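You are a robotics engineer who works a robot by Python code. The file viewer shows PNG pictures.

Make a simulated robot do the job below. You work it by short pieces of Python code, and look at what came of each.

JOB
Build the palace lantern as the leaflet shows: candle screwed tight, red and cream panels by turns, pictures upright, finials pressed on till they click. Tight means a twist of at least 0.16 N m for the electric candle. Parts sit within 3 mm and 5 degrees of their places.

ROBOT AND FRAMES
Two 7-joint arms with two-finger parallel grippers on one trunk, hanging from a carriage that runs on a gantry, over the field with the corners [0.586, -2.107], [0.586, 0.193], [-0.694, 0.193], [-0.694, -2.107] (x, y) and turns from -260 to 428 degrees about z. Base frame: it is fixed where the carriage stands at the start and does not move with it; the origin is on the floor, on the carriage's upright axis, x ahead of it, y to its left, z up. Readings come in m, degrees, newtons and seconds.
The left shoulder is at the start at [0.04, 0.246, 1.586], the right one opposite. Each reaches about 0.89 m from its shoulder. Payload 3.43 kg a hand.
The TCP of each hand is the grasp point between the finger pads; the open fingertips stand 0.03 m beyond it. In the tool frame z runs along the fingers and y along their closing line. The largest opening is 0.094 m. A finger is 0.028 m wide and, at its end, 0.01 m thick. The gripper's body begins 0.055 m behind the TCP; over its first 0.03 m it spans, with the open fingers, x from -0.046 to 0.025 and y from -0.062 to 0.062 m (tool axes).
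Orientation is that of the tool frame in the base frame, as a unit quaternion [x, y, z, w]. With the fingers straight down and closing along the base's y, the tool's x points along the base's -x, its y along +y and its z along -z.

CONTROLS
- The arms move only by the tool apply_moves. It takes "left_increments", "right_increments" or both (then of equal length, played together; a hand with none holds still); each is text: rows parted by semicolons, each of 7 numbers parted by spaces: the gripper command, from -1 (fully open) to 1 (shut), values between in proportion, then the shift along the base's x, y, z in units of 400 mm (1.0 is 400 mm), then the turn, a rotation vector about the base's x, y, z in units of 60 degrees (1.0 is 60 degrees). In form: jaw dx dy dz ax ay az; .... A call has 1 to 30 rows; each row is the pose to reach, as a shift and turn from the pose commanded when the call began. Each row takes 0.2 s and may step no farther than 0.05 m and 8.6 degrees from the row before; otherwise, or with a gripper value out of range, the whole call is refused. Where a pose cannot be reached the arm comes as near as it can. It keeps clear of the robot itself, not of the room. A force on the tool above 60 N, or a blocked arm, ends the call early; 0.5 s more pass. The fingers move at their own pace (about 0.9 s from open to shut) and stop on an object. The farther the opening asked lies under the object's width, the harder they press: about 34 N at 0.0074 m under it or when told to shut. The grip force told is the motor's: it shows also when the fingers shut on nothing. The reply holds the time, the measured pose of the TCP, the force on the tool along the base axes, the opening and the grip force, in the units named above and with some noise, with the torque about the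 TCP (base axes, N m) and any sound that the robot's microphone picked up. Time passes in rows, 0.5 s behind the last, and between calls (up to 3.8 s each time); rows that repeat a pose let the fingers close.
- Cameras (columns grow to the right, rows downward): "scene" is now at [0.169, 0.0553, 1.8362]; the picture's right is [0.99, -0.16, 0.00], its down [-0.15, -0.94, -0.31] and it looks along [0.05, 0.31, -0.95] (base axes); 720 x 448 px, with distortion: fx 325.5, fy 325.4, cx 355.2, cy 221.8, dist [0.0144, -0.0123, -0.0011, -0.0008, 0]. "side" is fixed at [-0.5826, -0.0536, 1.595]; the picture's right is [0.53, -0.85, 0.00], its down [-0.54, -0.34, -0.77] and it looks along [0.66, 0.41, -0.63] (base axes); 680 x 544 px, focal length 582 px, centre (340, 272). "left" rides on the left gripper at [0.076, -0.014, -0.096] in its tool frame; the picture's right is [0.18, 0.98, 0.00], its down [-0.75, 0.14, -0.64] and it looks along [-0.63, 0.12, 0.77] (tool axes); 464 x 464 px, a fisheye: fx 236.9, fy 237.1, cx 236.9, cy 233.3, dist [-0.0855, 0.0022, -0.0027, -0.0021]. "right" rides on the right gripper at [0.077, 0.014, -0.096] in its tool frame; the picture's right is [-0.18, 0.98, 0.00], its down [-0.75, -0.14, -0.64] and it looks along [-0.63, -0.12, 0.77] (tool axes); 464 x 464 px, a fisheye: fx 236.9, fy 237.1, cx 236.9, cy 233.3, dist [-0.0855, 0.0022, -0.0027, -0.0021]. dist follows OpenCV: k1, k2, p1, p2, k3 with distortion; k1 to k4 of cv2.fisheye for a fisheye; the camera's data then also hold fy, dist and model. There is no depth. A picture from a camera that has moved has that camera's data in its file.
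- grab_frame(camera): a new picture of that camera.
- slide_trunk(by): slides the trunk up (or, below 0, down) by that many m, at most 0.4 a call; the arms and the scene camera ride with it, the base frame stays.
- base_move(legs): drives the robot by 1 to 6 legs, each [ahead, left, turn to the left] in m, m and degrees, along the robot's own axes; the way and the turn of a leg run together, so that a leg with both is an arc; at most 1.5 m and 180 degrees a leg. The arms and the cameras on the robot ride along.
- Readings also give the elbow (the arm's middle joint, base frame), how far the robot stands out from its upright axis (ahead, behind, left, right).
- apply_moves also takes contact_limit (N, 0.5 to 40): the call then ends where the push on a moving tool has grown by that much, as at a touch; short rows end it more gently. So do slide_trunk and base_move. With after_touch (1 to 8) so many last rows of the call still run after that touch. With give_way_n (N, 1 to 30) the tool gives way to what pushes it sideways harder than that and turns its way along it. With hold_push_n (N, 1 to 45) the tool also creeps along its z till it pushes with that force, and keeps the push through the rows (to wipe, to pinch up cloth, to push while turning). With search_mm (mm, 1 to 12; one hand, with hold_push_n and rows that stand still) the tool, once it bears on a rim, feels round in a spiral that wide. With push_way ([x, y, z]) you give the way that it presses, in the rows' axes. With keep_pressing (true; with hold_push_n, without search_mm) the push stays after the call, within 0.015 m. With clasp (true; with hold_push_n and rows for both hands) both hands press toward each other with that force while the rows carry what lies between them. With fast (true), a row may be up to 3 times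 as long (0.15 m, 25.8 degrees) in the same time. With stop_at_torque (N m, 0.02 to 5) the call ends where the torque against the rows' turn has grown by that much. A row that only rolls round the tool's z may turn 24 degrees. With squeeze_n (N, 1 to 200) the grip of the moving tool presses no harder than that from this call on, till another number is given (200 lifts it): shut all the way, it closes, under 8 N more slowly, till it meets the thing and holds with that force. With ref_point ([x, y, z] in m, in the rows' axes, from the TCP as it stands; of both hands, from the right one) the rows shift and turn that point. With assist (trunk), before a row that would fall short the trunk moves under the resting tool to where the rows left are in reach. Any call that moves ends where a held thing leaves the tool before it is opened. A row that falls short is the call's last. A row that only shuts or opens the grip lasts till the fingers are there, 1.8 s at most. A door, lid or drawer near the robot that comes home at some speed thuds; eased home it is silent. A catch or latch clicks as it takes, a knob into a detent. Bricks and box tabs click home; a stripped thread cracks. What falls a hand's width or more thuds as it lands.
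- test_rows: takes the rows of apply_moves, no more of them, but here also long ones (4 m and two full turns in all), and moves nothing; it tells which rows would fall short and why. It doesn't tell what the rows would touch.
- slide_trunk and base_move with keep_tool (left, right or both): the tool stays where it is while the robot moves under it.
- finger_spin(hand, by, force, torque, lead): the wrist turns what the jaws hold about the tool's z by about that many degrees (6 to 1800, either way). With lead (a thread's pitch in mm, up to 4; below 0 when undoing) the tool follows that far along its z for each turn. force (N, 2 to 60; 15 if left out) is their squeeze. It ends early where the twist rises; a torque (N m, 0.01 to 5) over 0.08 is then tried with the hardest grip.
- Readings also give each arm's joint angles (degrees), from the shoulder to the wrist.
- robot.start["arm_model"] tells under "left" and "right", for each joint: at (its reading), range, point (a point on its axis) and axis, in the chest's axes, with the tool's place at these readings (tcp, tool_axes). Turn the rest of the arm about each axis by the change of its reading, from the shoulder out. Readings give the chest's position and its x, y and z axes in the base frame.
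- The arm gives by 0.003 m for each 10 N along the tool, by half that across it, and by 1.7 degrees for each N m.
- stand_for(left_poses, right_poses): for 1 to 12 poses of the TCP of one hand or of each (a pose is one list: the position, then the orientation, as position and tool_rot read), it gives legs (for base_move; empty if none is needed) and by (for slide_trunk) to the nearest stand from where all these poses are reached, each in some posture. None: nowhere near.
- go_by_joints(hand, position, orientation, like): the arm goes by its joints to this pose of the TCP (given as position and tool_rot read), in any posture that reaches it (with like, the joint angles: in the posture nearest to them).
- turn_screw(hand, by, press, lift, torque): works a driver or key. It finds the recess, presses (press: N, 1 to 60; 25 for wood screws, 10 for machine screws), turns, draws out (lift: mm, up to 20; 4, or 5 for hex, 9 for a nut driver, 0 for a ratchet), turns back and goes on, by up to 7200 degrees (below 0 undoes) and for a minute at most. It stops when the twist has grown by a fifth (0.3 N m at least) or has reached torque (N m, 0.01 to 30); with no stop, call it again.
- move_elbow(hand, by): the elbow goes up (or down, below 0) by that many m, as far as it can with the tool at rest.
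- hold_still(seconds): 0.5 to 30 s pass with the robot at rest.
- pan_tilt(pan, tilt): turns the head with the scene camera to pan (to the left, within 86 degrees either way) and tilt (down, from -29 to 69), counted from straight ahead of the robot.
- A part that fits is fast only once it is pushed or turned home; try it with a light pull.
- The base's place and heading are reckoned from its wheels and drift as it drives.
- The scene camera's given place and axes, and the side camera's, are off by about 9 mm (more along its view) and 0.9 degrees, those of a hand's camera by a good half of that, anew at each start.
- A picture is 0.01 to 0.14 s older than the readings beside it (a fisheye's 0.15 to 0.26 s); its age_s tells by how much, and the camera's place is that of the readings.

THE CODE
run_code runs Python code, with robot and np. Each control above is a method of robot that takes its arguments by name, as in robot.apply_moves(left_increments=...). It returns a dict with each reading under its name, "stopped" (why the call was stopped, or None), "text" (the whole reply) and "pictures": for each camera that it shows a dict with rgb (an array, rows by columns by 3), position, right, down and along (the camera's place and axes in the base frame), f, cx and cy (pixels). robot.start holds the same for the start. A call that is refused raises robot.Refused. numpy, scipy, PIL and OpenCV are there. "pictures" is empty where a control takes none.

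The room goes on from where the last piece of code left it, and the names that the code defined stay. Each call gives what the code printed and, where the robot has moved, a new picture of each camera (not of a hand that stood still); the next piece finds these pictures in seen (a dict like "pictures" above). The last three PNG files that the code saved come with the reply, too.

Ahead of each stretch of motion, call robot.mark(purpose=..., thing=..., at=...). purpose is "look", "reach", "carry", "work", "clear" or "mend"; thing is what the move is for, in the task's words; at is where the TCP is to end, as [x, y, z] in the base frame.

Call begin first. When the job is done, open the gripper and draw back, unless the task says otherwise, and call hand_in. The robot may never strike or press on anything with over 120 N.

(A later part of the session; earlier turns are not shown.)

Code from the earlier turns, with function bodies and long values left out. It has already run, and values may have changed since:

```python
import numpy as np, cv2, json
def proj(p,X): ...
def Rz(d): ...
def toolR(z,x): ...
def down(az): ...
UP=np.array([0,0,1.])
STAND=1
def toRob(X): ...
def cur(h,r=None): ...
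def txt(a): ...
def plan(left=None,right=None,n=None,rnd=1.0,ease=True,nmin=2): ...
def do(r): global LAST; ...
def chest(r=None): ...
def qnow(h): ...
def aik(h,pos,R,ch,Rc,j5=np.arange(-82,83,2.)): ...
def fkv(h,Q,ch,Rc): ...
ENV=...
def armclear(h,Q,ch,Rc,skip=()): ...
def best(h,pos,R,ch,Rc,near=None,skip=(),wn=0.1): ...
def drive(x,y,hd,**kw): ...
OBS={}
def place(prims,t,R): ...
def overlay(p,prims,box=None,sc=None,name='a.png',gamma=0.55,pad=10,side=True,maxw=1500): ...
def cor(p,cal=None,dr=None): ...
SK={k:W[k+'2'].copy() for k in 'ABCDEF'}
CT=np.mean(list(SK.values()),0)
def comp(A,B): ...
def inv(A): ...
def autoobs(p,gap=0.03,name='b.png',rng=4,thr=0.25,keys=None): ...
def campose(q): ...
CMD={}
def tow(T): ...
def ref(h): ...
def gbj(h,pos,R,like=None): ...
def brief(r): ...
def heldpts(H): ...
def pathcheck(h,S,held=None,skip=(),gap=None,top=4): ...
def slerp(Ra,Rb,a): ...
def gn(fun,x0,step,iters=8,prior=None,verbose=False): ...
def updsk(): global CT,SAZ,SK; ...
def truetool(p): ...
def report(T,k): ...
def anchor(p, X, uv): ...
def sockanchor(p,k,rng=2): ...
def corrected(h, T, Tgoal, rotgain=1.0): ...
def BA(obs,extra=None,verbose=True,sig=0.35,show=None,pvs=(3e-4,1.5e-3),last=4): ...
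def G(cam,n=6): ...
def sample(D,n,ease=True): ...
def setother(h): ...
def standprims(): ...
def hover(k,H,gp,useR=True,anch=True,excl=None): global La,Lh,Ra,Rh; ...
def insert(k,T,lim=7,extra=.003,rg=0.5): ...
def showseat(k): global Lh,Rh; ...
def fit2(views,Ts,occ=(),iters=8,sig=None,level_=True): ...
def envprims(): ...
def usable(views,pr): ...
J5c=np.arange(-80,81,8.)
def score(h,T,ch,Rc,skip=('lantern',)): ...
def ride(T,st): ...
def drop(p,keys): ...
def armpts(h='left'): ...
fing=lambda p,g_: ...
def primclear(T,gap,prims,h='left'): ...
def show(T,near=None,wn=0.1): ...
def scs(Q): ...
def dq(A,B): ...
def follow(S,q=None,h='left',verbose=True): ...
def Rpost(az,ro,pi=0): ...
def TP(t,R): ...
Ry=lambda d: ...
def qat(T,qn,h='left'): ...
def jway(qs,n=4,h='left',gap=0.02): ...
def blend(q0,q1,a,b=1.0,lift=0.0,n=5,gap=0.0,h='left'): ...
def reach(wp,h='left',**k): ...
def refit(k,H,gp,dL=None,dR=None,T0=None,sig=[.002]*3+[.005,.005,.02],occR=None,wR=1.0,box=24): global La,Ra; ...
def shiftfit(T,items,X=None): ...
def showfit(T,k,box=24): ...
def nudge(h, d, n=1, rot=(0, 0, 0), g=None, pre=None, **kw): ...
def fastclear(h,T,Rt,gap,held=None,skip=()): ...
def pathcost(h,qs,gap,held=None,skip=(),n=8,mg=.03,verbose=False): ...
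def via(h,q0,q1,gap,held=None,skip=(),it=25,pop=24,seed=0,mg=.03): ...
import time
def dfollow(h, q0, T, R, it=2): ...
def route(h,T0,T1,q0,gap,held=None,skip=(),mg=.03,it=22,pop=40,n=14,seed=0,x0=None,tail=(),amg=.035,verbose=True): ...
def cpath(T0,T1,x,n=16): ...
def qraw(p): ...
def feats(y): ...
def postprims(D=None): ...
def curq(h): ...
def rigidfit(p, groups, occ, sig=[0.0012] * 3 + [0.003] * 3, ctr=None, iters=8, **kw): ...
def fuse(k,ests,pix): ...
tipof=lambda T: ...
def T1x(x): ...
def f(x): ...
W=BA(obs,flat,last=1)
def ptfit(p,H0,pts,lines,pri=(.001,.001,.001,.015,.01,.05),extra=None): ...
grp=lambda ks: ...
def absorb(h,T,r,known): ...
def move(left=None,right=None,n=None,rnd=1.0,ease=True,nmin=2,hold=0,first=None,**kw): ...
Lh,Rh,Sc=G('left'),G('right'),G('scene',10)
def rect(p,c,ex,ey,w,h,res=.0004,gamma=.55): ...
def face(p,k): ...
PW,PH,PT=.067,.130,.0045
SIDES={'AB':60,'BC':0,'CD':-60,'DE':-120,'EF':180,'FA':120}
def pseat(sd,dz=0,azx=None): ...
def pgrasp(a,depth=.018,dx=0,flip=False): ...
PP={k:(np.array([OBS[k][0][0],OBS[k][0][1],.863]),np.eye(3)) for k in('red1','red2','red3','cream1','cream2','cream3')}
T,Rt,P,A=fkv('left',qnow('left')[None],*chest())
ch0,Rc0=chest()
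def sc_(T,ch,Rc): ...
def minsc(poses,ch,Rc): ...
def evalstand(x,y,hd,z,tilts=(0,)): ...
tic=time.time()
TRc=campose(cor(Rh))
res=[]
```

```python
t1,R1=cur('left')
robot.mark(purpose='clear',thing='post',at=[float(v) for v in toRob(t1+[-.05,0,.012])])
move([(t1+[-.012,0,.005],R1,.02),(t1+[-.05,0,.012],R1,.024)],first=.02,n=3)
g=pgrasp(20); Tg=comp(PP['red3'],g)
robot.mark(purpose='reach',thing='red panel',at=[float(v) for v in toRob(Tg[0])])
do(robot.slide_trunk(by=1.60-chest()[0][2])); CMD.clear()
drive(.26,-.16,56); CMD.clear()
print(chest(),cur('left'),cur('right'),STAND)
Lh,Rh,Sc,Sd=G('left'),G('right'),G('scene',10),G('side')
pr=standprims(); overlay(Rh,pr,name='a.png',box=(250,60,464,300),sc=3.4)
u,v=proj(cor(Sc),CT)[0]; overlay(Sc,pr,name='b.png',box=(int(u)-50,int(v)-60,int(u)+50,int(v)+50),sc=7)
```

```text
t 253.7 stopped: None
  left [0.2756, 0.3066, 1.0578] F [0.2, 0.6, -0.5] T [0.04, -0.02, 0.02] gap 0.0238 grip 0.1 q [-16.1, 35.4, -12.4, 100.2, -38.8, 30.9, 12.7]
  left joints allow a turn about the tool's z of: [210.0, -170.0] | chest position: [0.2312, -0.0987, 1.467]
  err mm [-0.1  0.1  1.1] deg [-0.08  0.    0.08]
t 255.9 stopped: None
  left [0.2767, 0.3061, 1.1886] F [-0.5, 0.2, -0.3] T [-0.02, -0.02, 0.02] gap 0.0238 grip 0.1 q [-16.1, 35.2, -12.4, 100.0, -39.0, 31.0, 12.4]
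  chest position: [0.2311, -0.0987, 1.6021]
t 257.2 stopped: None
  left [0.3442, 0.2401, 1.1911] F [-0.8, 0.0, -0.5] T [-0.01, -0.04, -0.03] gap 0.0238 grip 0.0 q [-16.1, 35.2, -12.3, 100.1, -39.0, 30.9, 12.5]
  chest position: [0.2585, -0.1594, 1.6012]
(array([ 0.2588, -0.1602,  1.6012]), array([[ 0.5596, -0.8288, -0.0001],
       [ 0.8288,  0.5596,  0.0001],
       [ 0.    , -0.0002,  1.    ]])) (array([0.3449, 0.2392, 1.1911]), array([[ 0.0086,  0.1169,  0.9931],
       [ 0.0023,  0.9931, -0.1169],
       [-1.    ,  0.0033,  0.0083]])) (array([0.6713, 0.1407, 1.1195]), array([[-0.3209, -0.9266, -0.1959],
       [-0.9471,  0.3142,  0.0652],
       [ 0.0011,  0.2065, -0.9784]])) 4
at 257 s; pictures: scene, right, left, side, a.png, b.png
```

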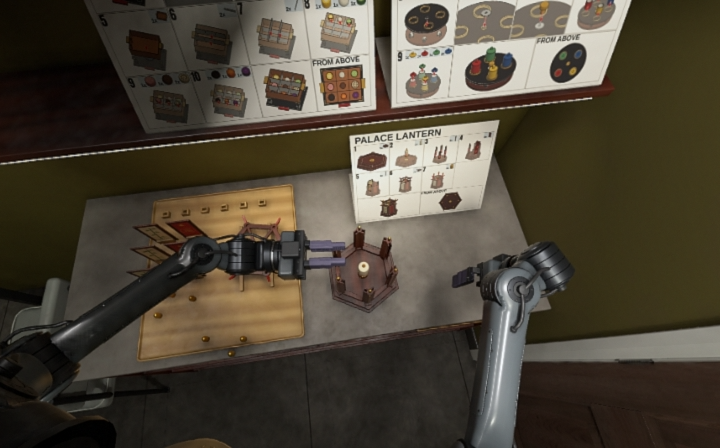

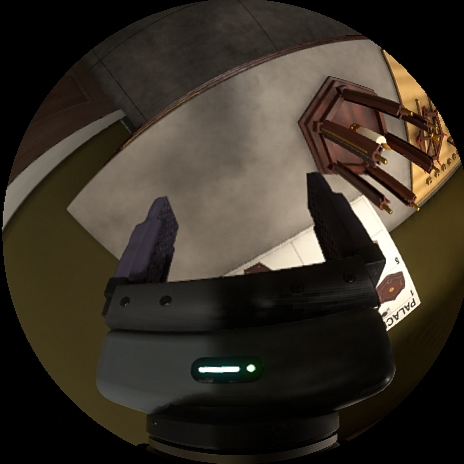

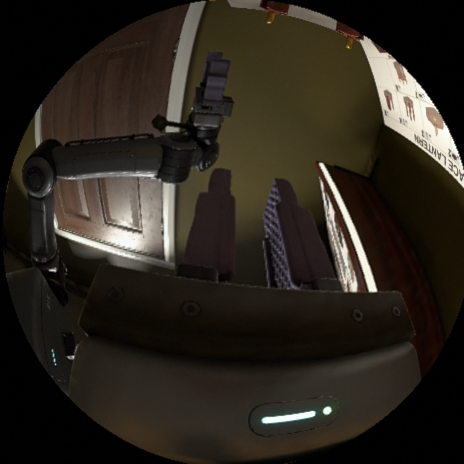

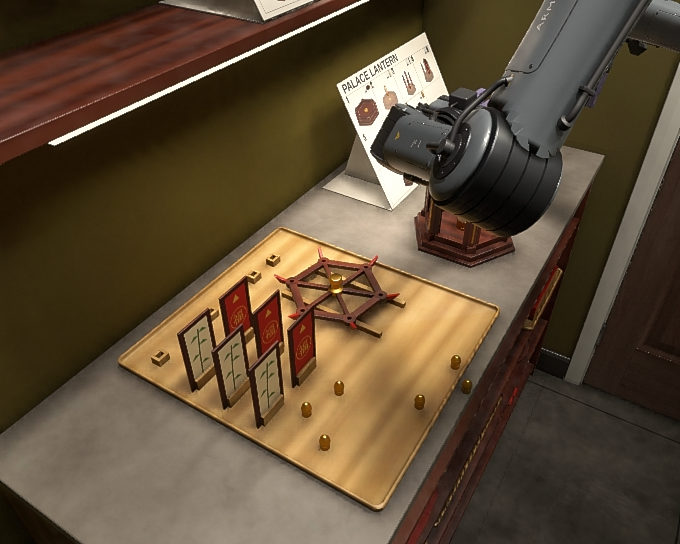

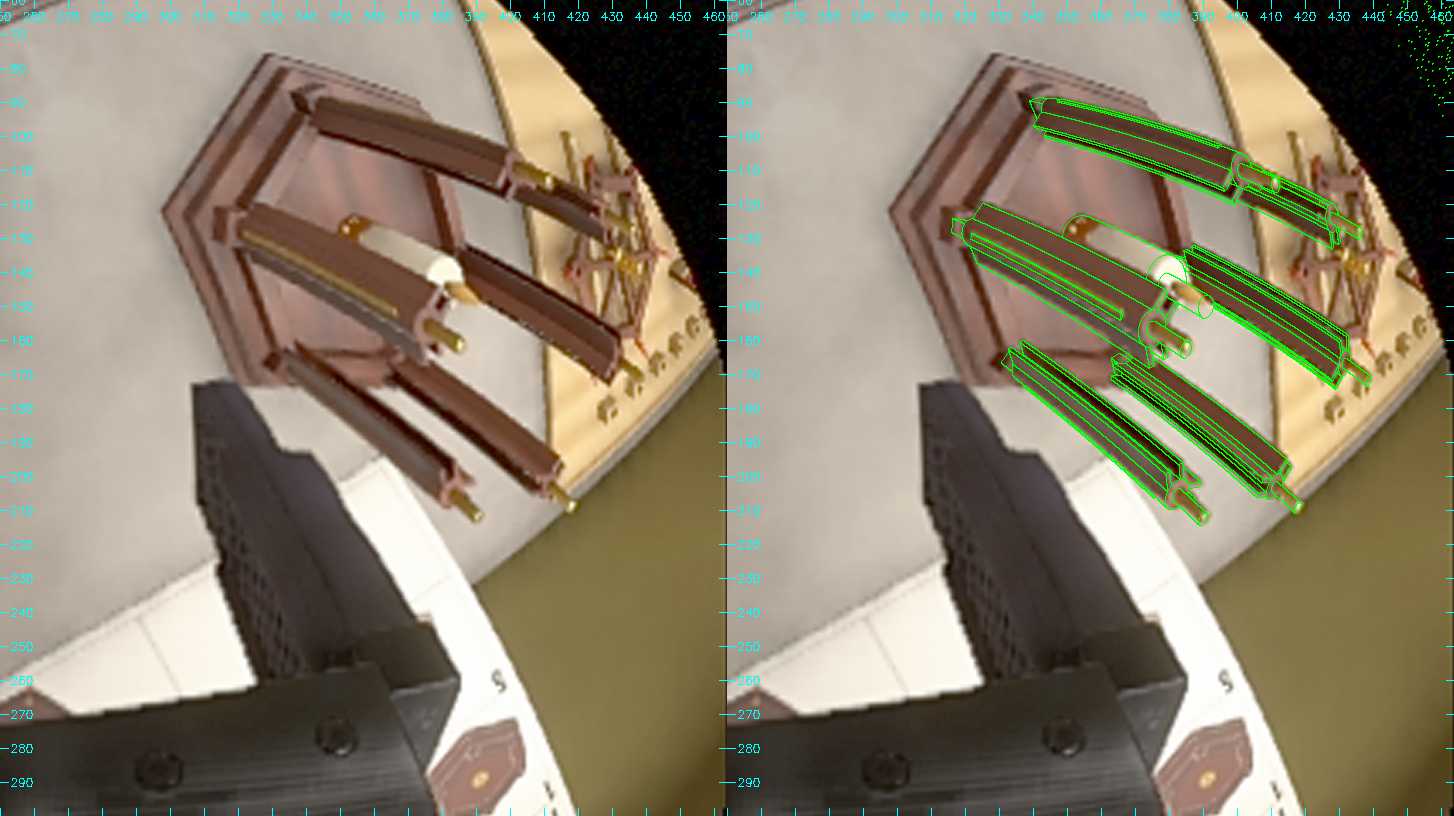

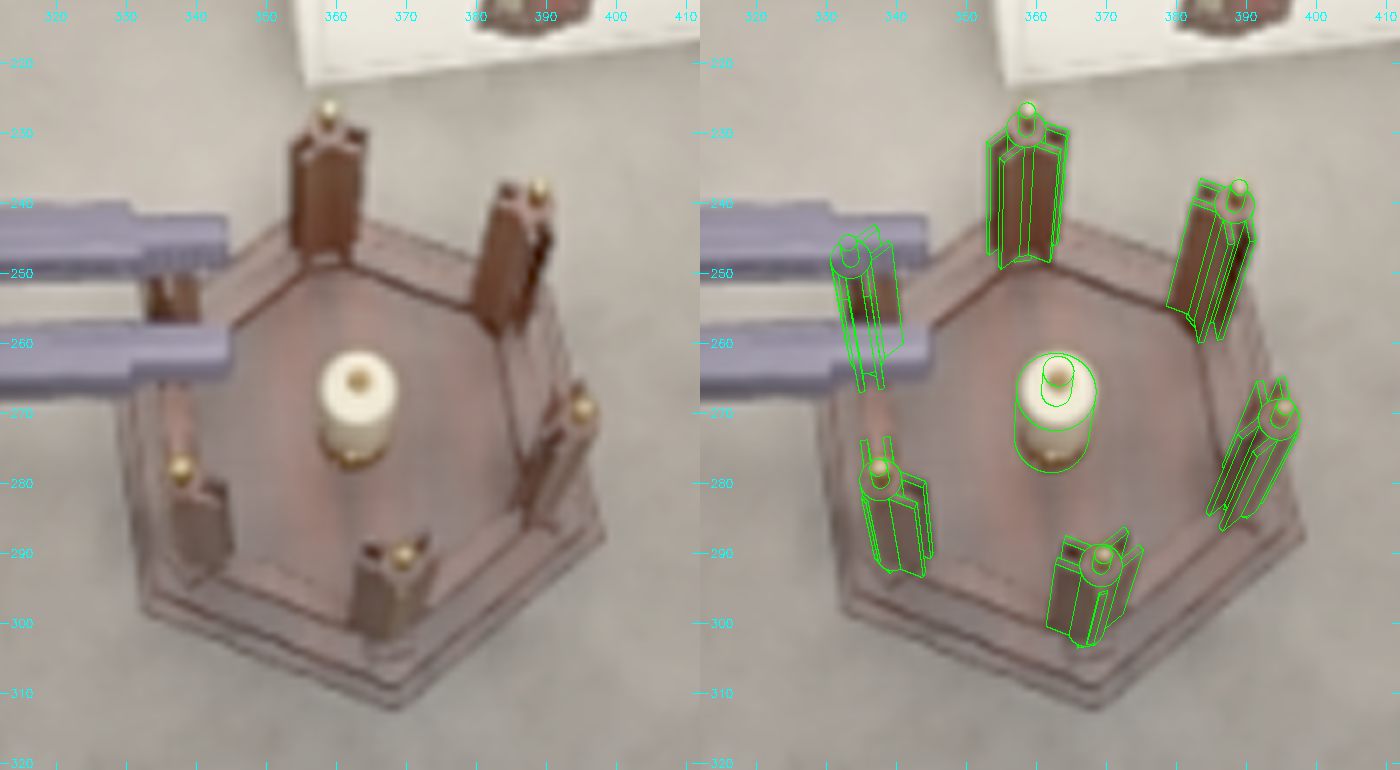

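```python
ch,Rc=chest(); setother('left')
for sd in SIDES:
    az0=(SIDES[sd]+90+45)%180-45; o=[]
    for a in(0,10,20,30):
        for fl in(False,True):
            g=pgrasp(a,flip=fl); Ts=[comp(pseat(sd,dz,az0),g) for dz in(0,.145)]; b=best('left',*Ts[1],ch,Rc,skip=('lantern',))
            if not fl: o.append((a,round(minsc(Ts,ch,Rc)),b[0].round().astype(int).tolist()))
    print(sd,az0,o)
for a in(0,10,20,30):
    g=pgrasp(a); print(a,[(k,round(minsc([comp((PP[k][0]+UP*dz,np.eye(3)),g) for dz in(0,.035)],ch,Rc))) for k in PP],best('left',*comp(PP['red3'],g),ch,Rc)[0].round())
```

```text
AB -30 [(0, 21, [91, 15, -121, 81, -60, 5, 71]), (10, 19, [95, 20, -129, 87, -44, 10, 73]), (20, 10, [99, 23, -138, 91, -26, 14, 75]), (30, -1, [100, 26, -145, 92, -10, 17, 76])]
BC 90 [(0, 12, [95, 5, -127, 84, -54, 9, -156]), (10, 19, [90, 5, -118, 86, -66, -7, -154]), (20, 12, [22, 6, -47, 96, 0, -103, 79]), (30, 12, [28, 11, -60, 97, 0, -103, 90])]
CD 30 [(0, 20, [90, 10, -118, 98, -62, -4, 151]), (10, 20, [86, 17, -114, 106, -62, -19, 151]), (20, 23, [81, 22, -110, 112, -60, -35, 148]), (30, 25, [6, 16, -33, 117, -58, -77, 72])]
DE -30 [(0, 21, [92, 20, -122, 111, -60, -9, 93]), (10, 23, [77, 35, -104, 114, -64, -17, 79]), (20, 25, [65, 45, -92, 116, -60, -17, 67]), (30, 25, [47, 50, -72, 116, -58, -15, 53])]
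EF 90 [(0, 13, [99, 27, -132, 111, -52, -5, -156]), (10, 20, [95, 25, -126, 114, -62, -18, -150]), (20, 15, [96, 17, -130, 117, -66, -26, -137]), (30, 13, [14, 33, -55, 121, 0, -102, 91])]
FA 30 [(0, 21, [95, 26, -126, 95, -56, 1, 133]), (10, 21, [76, 39, -99, 102, -66, -20, 124]), (20, 25, [65, 46, -89, 109, -60, -32, 116]), (30, 25, [28, 46, -47, 114, -58, -47, 91])]
0 [('red1', 22), ('red2', 25), ('red3', 25), ('cream1', 18), ('cream2', 25), ('cream3', 25)] [-29.  53.   6.  84. -58. -29.   8.]
10 [('red1', 22), ('red2', 22), ('red3', 25), ('cream1', 20), ('cream2', 25), ('cream3', 20)] [-32.  51.  12.  80. -58. -17.   1.]
20 [('red1', 25), ('red2', 16), ('red3', 25), ('cream1', 23), ('cream2', 20), ('cream3', 25)] [-33.  52.  13.  74. -58.  -3.  -4.]
30 [('red1', 25), ('red2', 16), ('red3', 25), ('cream1', -99), ('cream2', 25), ('cream3', 25)] [-31.  54.   9.  66. -58.  12.  -9.]
at 257 s; pictures: none, as the robot has not moved
```

```python
def panpts():
    X=[[x,0,z] for x in np.linspace(-PW/2,PW/2,5) for z in np.linspace(0,PH,9)]; return np.repeat(np.array(X),4,0)
def heldpan(H): return panpts()@H[1].T+H[0]
def qfol(q,*Ts):
    T=np.array([t[0] for t in Ts])[None]; R=np.array([t[1] for t in Ts])[None]; return dfollow('left',q,T,R,4)[0][0,-1]
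def chain(k,sd,a,azx,q0,T0,it=16,azp=0):
    g=pgrasp(a); Hp=inv(g); P0=(PP[k][0],Rz(azp)@PP[k][1]); Tg=comp(P0,g); Tp=(Tg[0]+UP*.04,Tg[1]); Tq=(Tg[0]+UP*.06,Tg[1])
    rw,bx,Q=route('left',T0,Tq,q0,.022,tail=[Tp,Tg],it=it); q1=qfol(Q[-1],Tp)
    Th=comp(pseat(sd,.16,azx),Hp and g); sv=OBS.pop(k)
    rw2,bx2,Q2=route('left',Tp,Th,q1,.005,heldpan(Hp),tail=[comp(pseat(sd,dz,azx),g) for dz in(.14,.07,0)],it=it,skip=tuple(n for n in OBS if n.startswith('rack')),mg=.025); OBS[k]=sv
    return rw,rw2,Q,Q2
for a in(0,12):
    print(a); o=chain('red3','AB',a,-30,qnow('left'),ref('left')); print(o[3][::3].round())
```

```text
0
len 0.45 turn 93 dj 72 hand +0.088 env 0.044 body 0.213 lim 21 j2 38 pen 0.03 qend [-28.  64.  -9.  86. -49. -20.  18.]
len 0.59 turn 90 dj 164 hand -0.000 env 0.048 body 0.041 lim 5 j2 -7 pen 0.55 qend [ 19.  -5. -15.  66.  -4. -85. -66.]
[[ -44.   70.   -0.  103.  -38.  -23.   22.]
 [ -38.   62.  -10.  120.  -15.  -49.    5.]
 [  -7.   55.  -37.  125.    5.  -79.  -14.]
 [  10.   33.  -37.  117.   -2. -102.  -27.]
 [  18.    4.  -23.   99.   -4. -110.  -54.]
 [  18.   -5.  -15.   78.   -4.  -97.  -66.]]
12
len 0.45 turn 79 dj 65 hand +0.084 env 0.055 body 0.222 lim 12 j2 39 pen 0.00 qend [-34.  67.  -8.  83. -41.  -2.  15.]
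len 0.60 turn 54 dj 140 hand +0.000 env 0.031 body 0.176 lim -31 j2 76 pen 1.81 qend [-97. 172.  32.  68. -19.  14.  78.]
[[-56.  76.  13. 100. -39.  -1.  28.]
 [-47.  89.  10. 118. -38.  -2.  53.]
 [-57. 117.  19. 123. -25.   2.  82.]
 [-65. 135.  31. 117. -26.   7.  96.]
 [-72. 156.  36. 100. -27.  14.  90.]
 [-87. 169.  34.  80. -23.  13.  80.]]
at 257 s; pictures: none, as the robot has not moved
```

```python
def backtrace(k,sd,a,azx,azp=0,top=3):
    g=pgrasp(a); Tg=comp((PP[k][0],Rz(azp)@PP[k][1]),g); Tp=(Tg[0]+UP*.04,Tg[1]); Th=comp(pseat(sd,.16,azx),g); Ts=comp(pseat(sd,0,azx),g)
    x=np.zeros((1,12)); x[0,2]=.03; x[0,5]=.05; x[0,4]=-.03
    T1,R1=cpath(Ts,Th,np.zeros((1,12)),3); T2,R2=cpath(Th,Tp,x,12); T=np.concatenate([T1,T2,Tg[0][None,None]],1); R=np.concatenate([R1,R2,Tg[1][None,None]],1)
    Q0=aik('left',*Ts,*chest(),J5c); out=[]
    for q in Q0:
        Q,err=dfollow('left',q,T,R,3); Q=np.r_[q[None],Q[0]]; env,body,lim=armclear('left',Q,*chest(),('lantern',))
        s=min(env.min()*600,body.min()*500,lim.min(),(Q[:,1].min()+8)*1.5,25)-(50 if err.max()>.005 else 0); dj=np.abs(np.diff(Q,axis=0)).max(1).sum()
        out.append((round(s-dj*.03,1),round(s),round(dj),Q[-1].round().astype(int).tolist(),Q[3].round().astype(int).tolist()))
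    return sorted(out,reverse=True)[:top]
for k,sd,azx in(('red3','AB',-30),('red2','CD',30),('red1','EF',90),('cream3','BC',90),('cream2','FA',30),('cream1','DE',-30)):
    for a in(0,12,24):
        print(k,sd,a,backtrace(k,sd,a,azx,top=2))
```

```text
red3 AB 0 [(np.float64(9.0), 12, 114, [59, 78, -126, 89, -23, -6, 44], [84, 19, -106, 80, -72, -3, 66]), (np.float64(-1.5), 2, 118, [-2, -5, 58, 90, 16, -84, -129], [21, -4, -19, 89, 10, -110, -75])]
red3 AB 12 [(np.float64(2.4), 6, 110, [52, 81, -124, 86, -11, 8, 40], [81, 29, -101, 86, -63, -1, 60]), (np.float64(-1.2), 2, 114, [68, 78, -145, 86, -6, 8, 45], [90, 26, -116, 88, -53, 6, 67])]
red3 AB 24 [(np.float64(-6.9), -3, 116, [58, 78, -141, 79, 10, 22, 47], [85, 35, -111, 90, -45, 8, 60]), (np.float64(-9.9), -7, 111, [44, 81, -122, 79, 4, 22, 42], [77, 37, -98, 89, -54, 4, 55])]
red2 CD 0 [(np.float64(-3.5), 1, 149, [3, 4, 56, 79, -1, -84, -111], [10, -2, -33, 104, 9, -114, 0]), (np.float64(-4.0), 1, 151, [4, 3, 55, 79, 8, -84, -119], [12, 0, -37, 104, 18, -114, -5])]
red2 CD 12 [(np.float64(-6.1), -1, 184, [15, 5, 66, 71, 37, -88, -159], [13, 9, -49, 111, 44, -105, -18]), (np.float64(-7.4), -3, 157, [58, 75, -127, 74, -14, 16, 42], [79, 20, -103, 108, -71, -25, 149])]
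red2 CD 24 [(np.float64(0.8), 6, 175, [43, 76, -115, 67, -3, 30, 42], [68, 27, -95, 115, -69, -44, 143]), (np.float64(-16.4), -10, 202, [-4, 71, -41, 63, -35, 24, 16], [36, 21, -56, 112, -94, -61, 131])]
red1 EF 0 [(np.float64(-9.0), -4, 175, [8, 16, 51, 63, -20, -80, -89], [1, 3, -17, 115, 9, -116, 44]), (np.float64(-9.7), -5, 174, [7, 17, 51, 62, -27, -79, -82], [0, 0, -13, 115, 0, -115, 48])]
red1 EF 12 [(np.float64(-12.4), -6, 217, [17, 13, 66, 59, 0, -85, -122], [6, 21, -38, 119, 26, -110, 49]), (np.float64(-13.5), -7, 223, [18, 13, 65, 59, 10, -84, -131], [10, 23, -44, 119, 35, -111, 45])]
red1 EF 24 [(np.float64(-21.9), -13, 301, [32, 25, 79, 35, 51, -78, -180], [32, 35, -79, 120, 56, -109, 55]), (np.float64(-31.9), -24, 265, [24, 19, 76, 48, 15, -88, -144], [26, 35, -71, 121, 45, -107, 59])]
cream3 BC 0 [(np.float64(-10.1), -4, 208, [1, 2, 71, 81, 3, -84, -130], [22, -3, -35, 89, 29, -112, 41]), (np.float64(-10.8), -5, 205, [0, 3, 72, 81, -8, -84, -120], [20, -5, -31, 90, 19, -111, 47])]
cream3 BC 12 [(np.float64(-10.2), -2, 256, [11, 9, 78, 70, 42, -90, -174], [30, 6, -57, 91, 51, -111, 38]), (np.float64(-18.6), -11, 244, [9, 7, 80, 74, 21, -91, -157], [26, 5, -52, 93, 39, -109, 46])]
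cream3 BC 24 [(np.float64(-18.4), -12, 224, [-16, 42, 46, 39, -81, -26, -44], [18, -11, -21, 90, -74, -114, 128]), (np.float64(-23.2), -17, 219, [-13, 40, 53, 37, -82, -34, -47], [19, -5, -29, 93, -59, -110, 119])]
cream2 FA 0 [(np.float64(-2.6), 2, 139, [3, 13, 66, 69, -14, -82, -110], [12, -2, -10, 101, 0, -113, -15]), (np.float64(-2.7), 1, 140, [4, 12, 66, 69, -6, -82, -117], [12, 1, -14, 101, 9, -113, -20])]
cream2 FA 12 [(np.float64(-1.1), 3, 150, [57, 74, -139, 62, 1, 28, 47], [86, 39, -110, 106, -59, -17, 128]), (np.float64(-1.8), 2, 142, [39, 77, -110, 62, -12, 27, 36], [70, 41, -88, 104, -72, -24, 122])]
cream2 FA 24 [(np.float64(8.1), 13, 160, [37, 71, -128, 48, 23, 42, 59], [79, 48, -106, 114, -49, -30, 120]), (np.float64(6.5), 11, 150, [20, 74, -92, 50, -5, 44, 35], [53, 48, -72, 112, -63, -38, 111])]
cream1 DE 0 [(np.float64(-6.7), -2, 146, [11, 22, 60, 53, -5, -77, -113], [-3, -7, -17, 116, -17, -116, -53]), (np.float64(-7.6), -3, 146, [12, 21, 60, 53, 1, -77, -120], [-2, -3, -21, 116, -9, -116, -57])]
cream1 DE 12 [(np.float64(-12.6), -8, 155, [21, 26, 72, 42, 15, -80, -144], [-6, -6, -17, 120, 10, -112, -79]), (np.float64(-12.8), -8, 156, [22, 27, 73, 40, 21, -79, -150], [-5, -2, -20, 119, 20, -112, -83])]
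cream1 DE 24 [(np.float64(-18.8), -14, 171, [25, 56, -108, 14, 15, 62, 58], [87, 44, -118, 120, -41, -10, 71]), (np.float64(-20.5), -16, 160, [27, 58, -106, 18, 7, 60, 50], [75, 47, -103, 119, -50, -12, 67])]
at 257 s; pictures: none, as the robot has not moved
```

```python
def goodQ(Ts,ch=None,Rc=None,mins=8):
    # postures at Ts[0] from which the other poses are followed well
    Q0=aik('left',*Ts[0],*chest(),J5c); out=[]
    T=np.array([t[0] for t in Ts[1:]])[None]; R=np.array([t[1] for t in Ts[1:]])[None]
    for q in Q0:
        Q,err=dfollow('left',q,T,R,4); Q=np.r_[q[None],Q[0]]; env,body,lim=armclear('left',Q,*chest(),('lantern',))
        s=min(env.min()*600,body.min()*500,lim.min(),(Q[:,1].min()+8)*1.5,25)-(50 if err.max()>.005 else 0)
        if s>=mins: out.append((q,s))
    return out
def jopts(k,sd,a,azx,azp=0,flip=False,top=1):
    g=pgrasp(a,flip=flip); Tg=comp((PP[k][0],Rz(azp)@PP[k][1]),g); A=goodQ([(Tg[0]+UP*.045,Tg[1]),(Tg[0]+UP*.02,Tg[1]),Tg]); B=goodQ([comp(pseat(sd,dz,azx),g) for dz in(.16,.11,.055,0)])
    if not A or not B: return None
    D=dq(np.array([x[0] for x in A]),np.array([x[0] for x in B])); idx=np.dstack(np.unravel_index(np.argsort(D.ravel()),D.shape))[0][:14]; out=[]
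    sk=tuple(n for n in OBS if n.startswith('rack'))+(k,)
    for i,j in idx: out.append((round(pathcost('left',np.array([A[i][0],B[j][0]]),.005,heldpan(inv(g)),sk,n=14,mg=.02),2),round(A[i][1]),round(B[j][1]),A[i][0].round().astype(int).tolist(),B[j][0].round().astype(int).tolist()))
    return sorted(out)[:top]
for k,sd,azx in(('red3','AB',-30),('red2','CD',30),('red1','EF',90),('cream3','BC',90),('cream2','FA',30),('cream1','DE',-30)):
    for a in(0,15,30,42):
        print(k,sd,a,jopts(k,sd,a,azx))
```

```text
red3 AB 0 [(np.float64(2.85), 20, 20, [-36, 56, 14, 92, -64, -28, 14], [90, 17, -116, 82, -64, 4, 70])]
red3 AB 15 [(np.float64(2.56), 22, 11, [-44, 59, 17, 87, -56, -6, 8], [97, 24, -129, 90, -40, 11, 72])]
red3 AB 30 None
red3 AB 42 None
red2 CD 0 [(np.float64(9.56), 12, 12, [4, 12, 64, 77, -72, -88, -48], [84, 14, -107, 97, -72, -8, 148])]
red2 CD 15 [(np.float64(5.92), 17, 11, [15, 4, 79, 80, -24, -98, -110], [0, -1, -28, 115, -8, -100, 11])]
red2 CD 30 [(np.float64(2.62), 10, 20, [29, 83, -94, 72, -8, 36, 37], [61, 31, -91, 118, -64, -53, 135])]
red2 CD 42 [(np.float64(3.3), 25, 20, [23, 78, -98, 60, 16, 51, 50], [24, 39, -69, 124, -8, -66, 62])]
red1 EF 0 None
red1 EF 15 [(np.float64(15.82), 12, 11, [15, 26, 69, 50, -72, -83, -55], [91, 26, -119, 117, -72, -24, -145])]
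red1 EF 30 [(np.float64(7.15), 12, 10, [18, 36, 78, 26, -72, -79, -65], [4, 22, -36, 122, -32, -105, 103])]
red1 EF 42 [(np.float64(3.54), 10, 8, [27, 62, -108, 28, 40, 62, 77], [42, 38, -93, 122, 16, -107, 102])]
cream3 BC 0 [(np.float64(3.38), 12, 8, [-35, 43, 35, 80, -72, -34, -9], [96, 6, -125, 85, -56, 9, -156])]
cream3 BC 15 [(np.float64(4.19), 25, 8, [6, 91, -80, 81, -8, 22, 34], [24, 5, -49, 95, 24, -107, 58])]
cream3 BC 30 [(np.float64(3.13), 13, 8, [44, 84, -134, 67, 24, 40, 50], [38, 13, -76, 96, 40, -107, 65])]
cream3 BC 42 [(np.float64(6.4), 16, 8, [2, 68, -102, 34, 64, 54, 83], [44, 14, -87, 97, 24, -107, 88])]
cream2 FA 0 [(np.float64(10.03), 12, 12, [-1, 23, 66, 65, -72, -79, -52], [83, 32, -105, 94, -72, -7, 127])]
cream2 FA 15 [(np.float64(15.54), 12, 12, [11, 25, 89, 53, -72, -92, -72], [64, 43, -81, 106, -72, -29, 119])]
cream2 FA 30 [(np.float64(2.52), 11, 25, [0, 79, -62, 54, -16, 49, 25], [41, 51, -62, 116, -56, -43, 100])]
cream2 FA 42 None
cream1 DE 0 [(np.float64(12.97), 8, 12, [7, 28, 60, 56, -48, -80, -72], [84, 25, -109, 112, -72, -13, 90])]
cream1 DE 15 [(np.float64(16.41), 13, 12, [13, 36, 74, 37, -56, -80, -77], [63, 41, -85, 116, -72, -20, 72])]
cream1 DE 30 None
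cream1 DE 42 None
at 257 s; pictures: none, as the robot has not moved
```

```python
import itertools
def dfollow2(h,q,T,R,ch,Rc,it=2):
    q=q.astype(float).copy(); out=[q.copy()]; err=[]
    for i in range(T.shape[1]):
        for k in range(it):
            t,Rt,P,A=fkv(h,q,ch,Rc); J=np.concatenate([np.cross(A,t[:,None]-P),A*.25],2).transpose(0,2,1)
            dR=R[:,i]@Rt.transpose(0,2,1); w=.5*np.stack([dR[:,2,1]-dR[:,1,2],dR[:,0,2]-dR[:,2,0],dR[:,1,0]-dR[:,0,1]],1)
            e=np.c_[T[:,i]-t,w*.25]
            q=q+np.degrees(np.einsum('nji,nj->ni',J,np.linalg.solve(J@J.transpose(0,2,1)+1e-4*np.eye(6),e[...,None])[...,0]))
        out.append(q.copy()); err.append(np.linalg.norm(e,axis=1))
    return np.stack(out,1),np.stack(err,1)
PATHS={}
for sd in SIDES:
  for azx in(((SIDES[sd]+90+45)%180-45),((SIDES[sd]+90+45)%180+135)):
    for a in(0,15,30):
      if azx>135 and azx!=150 and a>0: continue
      for k in PP:
        azp=0 if azx<135 else 180
        g=pgrasp(a); Tg=comp((PP[k][0],Rz(azp)),g); Tp=(Tg[0]+UP*.035,Tg[1]); Th=comp(pseat(sd,.155,azx),g); Ts=comp(pseat(sd,0,azx),g)
        x=np.zeros((1,12)); x[0,2]=.03; x[0,5]=.03; x[0,4]=-.03
        T1,R1=cpath(Ts,Th,np.zeros((1,12)),2); T2,R2=cpath(Th,Tp,x,8); PATHS.setdefault((sd,azx,a),[Ts,{}])[1][k]=(np.concatenate([T1,T2,Tg[0][None,None]],1)[0],np.concatenate([R1,R2,Tg[1][None,None]],1)[0])
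J5d=np.arange(-66,67,22.)
def standflow(x,y,hd,z):
    ch=np.array([x,y,z]); Rc=Rz(hd); q=[];T=[];R=[];key=[]
    for (sd,azx,a),(Ts,d) in PATHS.items():
        Q0=aik('left',*Ts,ch,Rc,J5d)
        if not len(Q0): continue
        env,body,lim=armclear('left',Q0,ch,Rc,('lantern',)); Q0=Q0[(env>.01)&(body>.015)&(lim>6)&(Q0[:,1]>-3)]
        for k,(t,r) in d.items():
            for qq in Q0: q.append(qq); T.append(t); R.append(r); key.append((sd,k,azx,a))
    if not q: return -99,None
    Q,err=dfollow2('left',np.array(q),np.array(T),np.array(R),ch,Rc,2); N=len(q)
    env,body,lim=[v.reshape(N,-1).min(1) for v in armclear('left',Q.reshape(-1,7),ch,Rc,('lantern',))]
    dj=np.abs(np.diff(Q,axis=1)).max(2).sum(1); s=np.minimum.reduce([env*600,body*500,lim,(Q[:,:,1].min(1)+8)*1.5,np.full(N,22.)])-50*(err.max(1)>.03)-np.maximum(0,dj-130)*.05
    B={}
    for i,(sd,k,azx,a) in enumerate(key):
        if s[i]>B.get((sd,k),(-99,))[0]: B[(sd,k)]=(round(s[i]),azx,a,Q[i,-1].round().astype(int).tolist(),Q[i,2].round().astype(int).tolist())
    bst=(-99,None)
    for rs,cs_ in((('AB','CD','EF'),('BC','DE','FA')),(('BC','DE','FA'),('AB','CD','EF'))):
        tot=[];asg=[]
        for col,ss in(('red',rs),('cream',cs_)):
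            o=max(((min(B.get((sd,col+str(i)),(-99,))[0] for sd,i in zip(ss,p))+.01*sum(B.get((sd,col+str(i)),(-99,))[0] for sd,i in zip(ss,p)),p) for p in itertools.permutations((1,2,3))))
            tot.append(o[0]); asg+=[(col+str(i),sd,B.get((sd,col+str(i)))) for sd,i in zip(ss,o[1])]
        if min(tot)>bst[0]: bst=(round(min(tot),1),asg)
    return bst
tic=time.time(); print(standflow(.26,-.16,56,1.6),time.time()-tic)
res=[]
for sx,sy in((-.08,.0),(-.02,.0),(.04,-.02),(-.08,.08),(-.02,.08),(.06,-.1),(.14,-.1),(-.14,.1)):
  for hd in(10,25,40,55):
    c=np.array([sx,sy,0])-Rz(hd)@np.array([.04,.246,0]); r=standflow(c[0],c[1],hd,1.60); res.append((r[0],sx,sy,hd,c[:2].round(3).tolist()))
print(time.time()-tic)
for r in sorted(res,reverse=True)[:14]: print(r)
```

```text
(-3.0, [('red3', 'BC', (7, 90, 30, [-28, 74, -29, 74, -21, 28, 20], [24, 6, -47, 97, -33, -105, 110])), ('red1', 'DE', (0, 150, 0, [11, 12, 52, 64, 7, -81, 65], [-1, 1, -25, 116, 0, -115, 119])), ('red2', 'FA', (11, 30, 30, [14, 75, -76, 61, -13, 37, 31], [41, 51, -63, 116, -55, -43, 100])), ('cream3', 'AB', (3, -30, 15, [52, 81, -136, 73, 5, 23, 42], [82, 31, -104, 87, -58, 1, 60])), ('cream2', 'CD', (4, 30, 15, [51, 75, -134, 60, 3, 31, 47], [79, 22, -105, 110, -68, -29, 149])), ('cream1', 'EF', (-3, 90, 0, [8, 26, 58, 50, -25, -75, -93], [0, 0, -13, 115, 0, -115, 48]))]) 0.49259495735168457
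14.623422145843506
(1.2, 0.04, -0.02, 25, [0.108, -0.26])
(1.2, 0.04, -0.02, 10, [0.043, -0.269])
(-0.8, 0.04, -0.02, 40, [0.167, -0.234])
(-1.0, -0.02, 0.0, 10, [-0.017, -0.249])
(-1.8, 0.04, -0.02, 55, [0.219, -0.194])
(-3.8, 0.06, -0.1, 40, [0.187, -0.314])
(-3.8, 0.06, -0.1, 25, [0.128, -0.34])
(-3.8, 0.06, -0.1, 10, [0.063, -0.349])
(-5.8, 0.14, -0.1, 40, [0.267, -0.314])
(-6.0, 0.14, -0.1, 55, [0.319, -0.274])
(-6.0, -0.02, 0.0, 25, [0.048, -0.24])
(-7.2, -0.02, 0.08, 25, [0.048, -0.16])
(-9.2, -0.02, 0.08, 10, [-0.017, -0.169])
(-11.2, -0.02, 0.0, 40, [0.107, -0.214])
at 257 s; pictures: none, as the robot has not moved
```

```python
def mkpaths(depth,tilts,hov=.143):
  PATHS.clear()
  for sd in SIDES:
    for azx in(((SIDES[sd]+90+45)%180-45),((SIDES[sd]+90+45)%180+135)):
      for a in tilts:
        if azx>135 and azx!=150 and a>0: continue
        for k in PP:
          azp=0 if azx<135 else 180
          g=pgrasp(a,depth); Tg=comp((PP[k][0],Rz(azp)),g); Tp=(Tg[0]+UP*.03,Tg[1]); Th=comp(pseat(sd,hov,azx),g); Ts=comp(pseat(sd,0,azx),g)
          x=np.zeros((1,12)); x[0,2]=.05; x[0,5]=.03; x[0,4]=-.03
          T1,R1=cpath(Ts,Th,np.zeros((1,12)),2); T2,R2=cpath(Th,Tp,x,8); PATHS.setdefault((sd,azx,a),[Ts,{}])[1][k]=(np.concatenate([T1,T2,Tg[0][None,None]],1)[0],np.concatenate([R1,R2,Tg[1][None,None]],1)[0])
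mkpaths(.048,(0,10,20,30))
for z in(1.60,1.625):
    r=standflow(.259,-.16,56,z); print(z,r[0])
    for x in r[1]: print('   ',x)
res=[]
for sx,sy in((.077,.01),(.02,.0),(.04,-.04),(.1,-.05),(.06,.05),(.0,.05),(.12,.02)):
  for hd in(20,32,44,56):
    c=np.array([sx,sy,0])-Rz(hd)@np.array([.04,.246,0]); r=standflow(c[0],c[1],hd,1.62); res.append((r[0],sx,sy,hd,c[:2].round(3).tolist()))
for r in sorted(res,reverse=True)[:10]: print(r)
```

```text
1.6 3.3
    ('red3', 'AB', (10, -30, 10, [52, 75, -129, 81, -7, 7, 44], [80, 25, -109, 81, -57, 0, 61]))
    ('red2', 'CD', (6, 30, 10, [60, 68, -139, 69, -6, 16, 50], [79, 17, -111, 102, -62, -23, 146]))
    ('red1', 'EF', (4, 90, 0, [9, 16, 50, 56, -12, -75, -96], [2, 8, -25, 109, 26, -109, 34]))
    ('cream3', 'BC', (3, 90, 20, [-17, 44, 31, 40, -71, -15, -39], [19, 2, -38, 90, -34, -99, 104]))
    ('cream2', 'DE', (21, -30, 30, [13, 60, -78, 25, -16, 59, 21], [35, 47, -62, 111, -61, -19, 46]))
    ('cream1', 'FA', (5, 30, 0, [10, 27, 56, 42, -18, -69, -99], [10, -2, -10, 96, 0, -106, -15]))
1.625 1.2
    ('red3', 'AB', (9, -30, 10, [44, 71, -122, 75, -6, 8, 44], [75, 24, -106, 77, -58, -3, 57]))
    ('red2', 'CD', (6, 30, 10, [49, 65, -127, 63, -7, 17, 48], [70, 19, -104, 98, -65, -29, 139]))
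    ('red1', 'EF', (1, 90, 0, [8, 25, 40, 44, -32, -64, -71], [-3, 1, -13, 107, 0, -104, 48]))
    ('cream3', 'BC', (16, 90, 30, [-2, 64, -69, 40, -5, 50, 26], [28, 11, -63, 90, -5, -95, 98]))
    ('cream1', 'DE', (7, -30, 0, [21, 27, 64, 30, 17, -62, -138], [1, 8, -36, 107, 28, -105, -77]))
    ('cream2', 'FA', (9, 30, 10, [31, 67, -108, 48, -8, 29, 39], [62, 38, -89, 95, -65, -27, 114]))
(6.3, 0.12, 0.02, 56, [0.302, -0.151])
(6.3, 0.12, 0.02, 44, [0.262, -0.185])
(6.2, 0.077, 0.01, 56, [0.259, -0.161])
(5.3, 0.077, 0.01, 44, [0.219, -0.195])
(4.3, 0.06, 0.05, 44, [0.202, -0.155])
(4.2, 0.06, 0.05, 32, [0.156, -0.18])
(3.2, 0.12, 0.02, 32, [0.216, -0.21])
(2.3, 0.077, 0.01, 20, [0.124, -0.235])
(2.2, 0.0, 0.05, 32, [0.096, -0.18])
(2.2, 0.0, 0.05, 20, [0.047, -0.195])
at 257 s; pictures: none, as the robot has not moved
```

```python
for z in(1.60,1.625):
  ch=np.array([ch0[0],ch0[1],z]); ch[:2]=chest()[0][:2]; Rc=chest()[1]
  for sd in SIDES:
    az0=(SIDES[sd]+90+45)%180-45; o=[]
    for a,azx in((0,az0),(10,az0),(20,az0),(10,az0+180)):
        g=pgrasp(a,.048); ss=[]
        for dz in(.143,0):
            Q=aik('left',*comp(pseat(sd,dz,azx),g),ch,Rc); Q=Q[Q[:,5]<-45]
            if not len(Q): ss.append(None); continue
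            env,body,lim=armclear('left',Q,ch,Rc,('lantern',)); s=np.minimum.reduce([env*600,body*500,lim,Q[:,1]+8]); i=s.argmax(); ss.append((round(s[i]),Q[i].round().astype(int).tolist()) if dz else round(s[i]))
        o.append((a,azx,ss))
    print(z,sd,o)
```

```text
1.6 AB [(0, -30, [(8, [26, 0, -35, 77, 60, -107, -112]), 15]), (10, -30, [(5, [26, -3, -28, 75, 78, -109, -135]), 17]), (20, -30, [(1, [25, -7, -17, 75, 82, -110, -148]), 14]), (10, 150, [(8, [24, 0, -31, 80, 14, -107, 109]), 8])]
1.6 BC [(0, 90, [(5, [27, -3, -47, 76, 68, -109, 12]), 10]), (10, 90, [(10, [24, 2, -50, 86, 48, -103, 35]), 13]), (20, 90, [(16, [24, 8, -57, 91, 28, -99, 61]), 15]), (10, 270, [(2, [27, -6, -35, 72, 60, -113, -170]), 6])]
1.6 CD [(0, 30, [(8, [10, 0, -37, 99, 20, -107, -8]), 14]), (10, 30, [(14, [11, 6, -49, 103, 54, -101, -29]), 24]), (20, 30, [(16, [59, 26, -90, 107, -68, -46, 133]), 32]), (10, 210, [None, 6])]
1.6 DE [(0, -30, [(7, [-3, 1, -25, 111, 0, -108, -61]), 16]), (10, -30, [(9, [-4, 2, -26, 113, 32, -106, -90]), 18]), (20, -30, [(7, [-4, -1, -23, 112, 58, -108, -118]), 18]), (10, 150, [(1, [4, 7, -35, 108, 0, -114, 129]), 15])]
1.6 EF [(0, 90, [(7, [-2, 0, -13, 110, 0, -108, 48]), 18]), (10, 90, [(13, [-2, 11, -24, 114, 0, -102, 59]), 29]), (20, 90, [(17, [2, 23, -38, 116, 0, -98, 75]), 37]), (10, 270, [(0, [2, -7, -5, 105, 0, -115, -140]), 6])]
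1.6 FA [(0, 30, [(9, [10, 1, -15, 96, 12, -106, -22]), 20]), (10, 30, [(14, [11, 6, -27, 99, 60, -101, -58]), 28]), (20, 30, [(12, [32, 39, -48, 103, -72, -46, 97]), 31]), (10, 210, [(1, [16, -1, -13, 88, 0, -114, 167]), 14])]
1.625 AB [(0, -30, [(5, [22, -3, -28, 76, 46, -101, -104]), 13]), (10, -30, [(0, [23, -8, -19, 74, 68, -100, -132]), 15]), (20, -30, [(-5, [25, -13, -7, 70, 82, -101, -155]), 13]), (10, 150, [(8, [26, 0, -39, 74, 38, -104, 91]), 7])]
1.625 BC [(0, 90, [(3, [20, -5, -36, 79, 42, -101, 28]), 9]), (10, 90, [(8, [19, 0, -43, 85, 26, -97, 50]), 12]), (20, 90, [(15, [22, 7, -53, 89, 14, -95, 71]), 13]), (10, 270, [(-1, [31, -9, -38, 60, 80, -112, 171]), 4])]
1.625 CD [(0, 30, [(10, [13, 2, -45, 93, 44, -105, -24]), 15]), (10, 30, [(11, [12, 3, -51, 96, 72, -97, -46]), 24]), (20, 30, [(22, [57, 26, -92, 104, -62, -47, 128]), 31]), (10, 210, [(3, [15, -3, -38, 87, 24, -112, 168]), 6])]
1.625 DE [(0, -30, [(11, [-3, 3, -27, 108, 6, -104, -64]), 21]), (10, -30, [(12, [-2, 4, -31, 108, 50, -103, -103]), 24]), (20, -30, [(8, [-1, 0, -26, 106, 74, -107, -132]), 24]), (10, 150, [(5, [4, 7, -36, 105, 0, -110, 130]), 15])]
1.625 EF [(0, 90, [(11, [-2, 3, -17, 107, 10, -104, 42]), 22]), (10, 90, [(17, [-3, 11, -24, 111, 0, -98, 60]), 32]), (20, 90, [(20, [2, 24, -40, 113, 0, -95, 77]), 37]), (10, 270, [(4, [1, -4, -8, 102, 8, -111, -145]), 13])]
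1.625 FA [(0, 30, [(11, [12, 3, -22, 91, 34, -104, -38]), 23]), (10, 30, [(10, [11, 2, -25, 93, 72, -97, -72]), 32]), (20, 30, [(20, [33, 40, -54, 101, -64, -45, 93]), 33]), (10, 210, [(5, [16, -1, -14, 85, 2, -110, 166]), 16])]
at 257 s; pictures: none, as the robot has not moved
```

```python
q=qraw(Lh); Tt=cur('left')
for a,dep,dx in((0,.048,0),(0,.048,.008),(4,.046,.006),(10,.048,0),(10,.048,.005),(15,.048,.005)):
    T=comp(Tt,inv(pgrasp(a,dep,dx))); print(a,dep,dx,proj(q,[T[0]+T[1]@np.array([x,0,z]) for x,z in((-PW/2,0),(PW/2,0),(-PW/2,PH),(-.0426,-.012),(.0426,-.012))]).round().tolist())
g=pgrasp(4,.046,.006); Tg=comp(PP['red3'],g); Tp=(Tg[0]+UP*.062,Tg[1])
for sd in(0,1,2):
    rw,bx,Q=route('left',ref('left'),Tp,qnow('left'),.022,tail=[Tg],it=20,seed=sd); print(Q[-2].round())
    Hp=inv(g); Th=comp(pseat('AB',.15,-30),g); sv=OBS.pop('red3'); Tl=(Tg[0]+UP*.035,Tg[1])
    rw2,bx2,Q2=route('left',Tl,Th,qfol(Q[-1],Tl),.005,heldpan(Hp),tail=[comp(pseat('AB',dz,-30),g) for dz in(.14,.07,0)],it=20,skip=tuple(n for n in OBS if n.startswith('rack')),mg=.02,seed=sd); OBS['red3']=sv
    print(Q2[::3].round()); break
```

```text
0 0.048 0 [[251.0, 114.0], [237.0, 180.0], [273.0, 184.0], [252.0, 103.0], [235.0, 182.0]]
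0 0.048 0.008 [[253.0, 106.0], [238.0, 173.0], [279.0, 164.0], [254.0, 95.0], [237.0, 176.0]]
4 0.046 0.006 [[254.0, 102.0], [239.0, 167.0], [275.0, 177.0], [255.0, 91.0], [238.0, 169.0]]
10 0.048 0 [[255.0, 100.0], [240.0, 163.0], [268.0, 208.0], [256.0, 88.0], [238.0, 164.0]]
10 0.048 0.005 [[256.0, 95.0], [241.0, 159.0], [272.0, 197.0], [258.0, 83.0], [239.0, 160.0]]
15 0.048 0.005 [[258.0, 88.0], [242.0, 151.0], [269.0, 210.0], [260.0, 76.0], [241.0, 151.0]]
len 0.49 turn 102 dj 112 hand +0.000 env 0.055 body 0.148 lim 27 j2 32 pen 0.00 qend [-26.  55.  -3.  79. -51. -20.   7.]
[-37.  60.   9.  91. -57. -20.  15.]
len 0.62 turn 65 dj 163 hand -0.000 env 0.043 body 0.031 lim 11 j2 -9 pen 0.43 qend [ 19.  -7. -11.  60.  -6. -79. -67.]
[[ -42.   57.    3.   98.  -41.  -27.    9.]
 [ -47.   53.   -7.  118.   -9.  -49.  -13.]
 [ -28.   50.  -25.  128.    7.  -72.  -30.]
 [  -8.   24.  -21.  123.   -5.  -94.  -44.]
 [  11.   -1.  -14.   99.   -7. -104.  -62.]
 [  17.   -7.  -10.   74.   -7.  -91.  -67.]]
at 257 s; pictures: none, as the robot has not moved
```

```python
def reachlong(wp,h='left'):
    S,A=plan(**{h:wp}); n=len(A[h]); L=np.r_[0,np.cumsum(np.maximum(np.linalg.norm(np.diff(A[h][:,1:4],axis=0),axis=1),1e-4))]
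    idx=np.unique(np.linspace(0,n-1,min(n,30)).round().astype(int)); t=robot.test_rows(**{h+'_increments':txt(A[h][idx])})['text']; return ('every row' in t),t
def G3(T,g): return (T[0],T[1],g)
for a,dep,dx in((4,.046,.006),(8,.048,.006)):
    g=pgrasp(a,dep,dx); Tg=comp(PP['red3'],g); Tp=(Tg[0]+UP*.062,Tg[1]); Tl=(Tg[0]+UP*.035,Tg[1]); Th=comp(pseat('AB',.15,-30),g)
    Ta,Ra_=cpath(ref('left'),Tp,bx[None],4); Tb,Rb_=cpath(Tl,Th,bx2[None],6)
    wp=[(t,r,.02) for t,r in zip(Ta[0],Ra_[0])]+[G3(Tg,.02),G3(Tl,0)]+[(t,r,0) for t,r in zip(Tb[0],Rb_[0])]+[G3(comp(pseat('AB',-.003,-30),g),0)]
    print(a,reachlong(wp))
```

```text
4 (True, 'every row is in reach')
8 (True, 'every row is in reach')
at 257 s; pictures: scene, side
```

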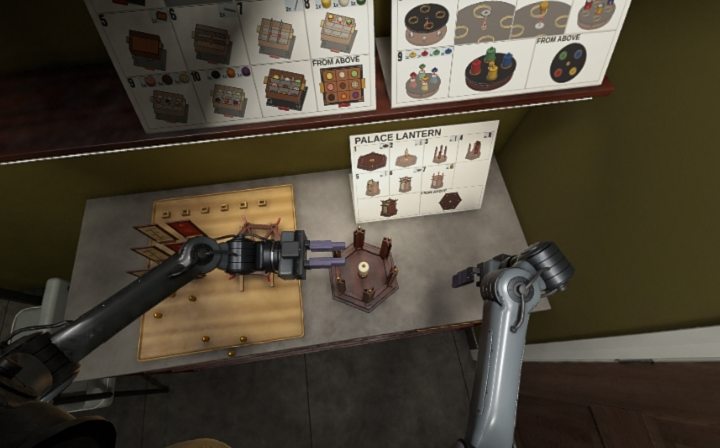

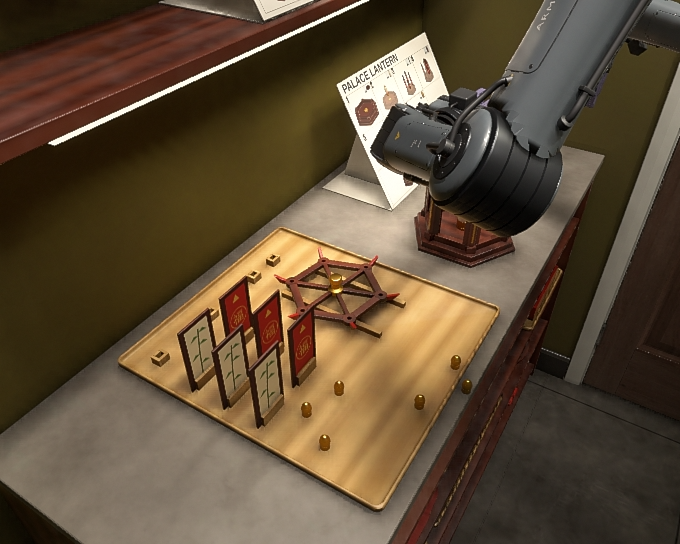

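```python
g=pgrasp(8,.048,.006); Tg=comp(PP['red3'],g); Tp=(Tg[0]+UP*.062,Tg[1])
Ta,Ra_=cpath(ref('left'),Tp,bx[None],8); wp=[(t,r,.024) for t,r in zip(Ta[0],Ra_[0])]
S,n,ok,t=reach(wp); pathcheck('left',S,gap=.024); print(n,ok)
robot.mark(purpose='reach',thing='red panel',at=[float(v) for v in toRob(Tg[0])])
move(wp)
L40=G('left'); Sd=G('side',10); autoobs(L40,.024,rng=6); L40['pvs']=(1e-3,3e-3)
def panelprims(w=None,h=None,t=None):
    w=w or PW; h=h or PH; t=t or PT; return [('box',np.array([0,0,h/2]),np.eye(3),np.array([w/2,t/2,h/2]))]
overlay(L40,sum([place(panelprims(),*PP[k]) for k in PP],[]),name='a.png',box=(150,0,464,260),sc=3,side=True)
```

```text
[(('tip', 'red3'), (0.0166, 16)), (('finger', 'red3'), (0.0398, 16)), (('tip', 'red2'), (0.0433, 16)), (('finger', 'red2'), (0.0516, 16))]
17 True
t 260.8 stopped: None
  left [-0.0708, 0.3277, 1.0366] F [0.0, 0.0, 0.7] T [-0.01, -0.02, 0.01] gap 0.0238 grip 0.1 q [-38.9, 61.1, 8.4, 89.4, -53.7, -14.1, 13.8]
  left joints allow a turn about the tool's z of: [200.0, -180.0] | chest position: [0.2602, -0.1593, 1.602]
  err mm [ 3.2 -2.8 -2.1] deg [-0.23  0.2  -0.08]
['cr2 0.56 (-1.0 -2.7) X', 'fin1 0.00 (-2.8 -2.1)', 'fin2 0.00 (-1.5 -1.2)', 'f3 0.00 (-2.6 -1.5)', 'f4 0.00 (-2.9 -1.7)', 'f5 0.00 (-2.2 -0.9)', 'f6 0.00 (-1.8 -1.0)', 'hold1 0.03 (-1.3 -2.6)', 'hold2 0.03 (-1.0 -2.9)']
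at 261 s; pictures: scene, left, side, b.png, a.png
```

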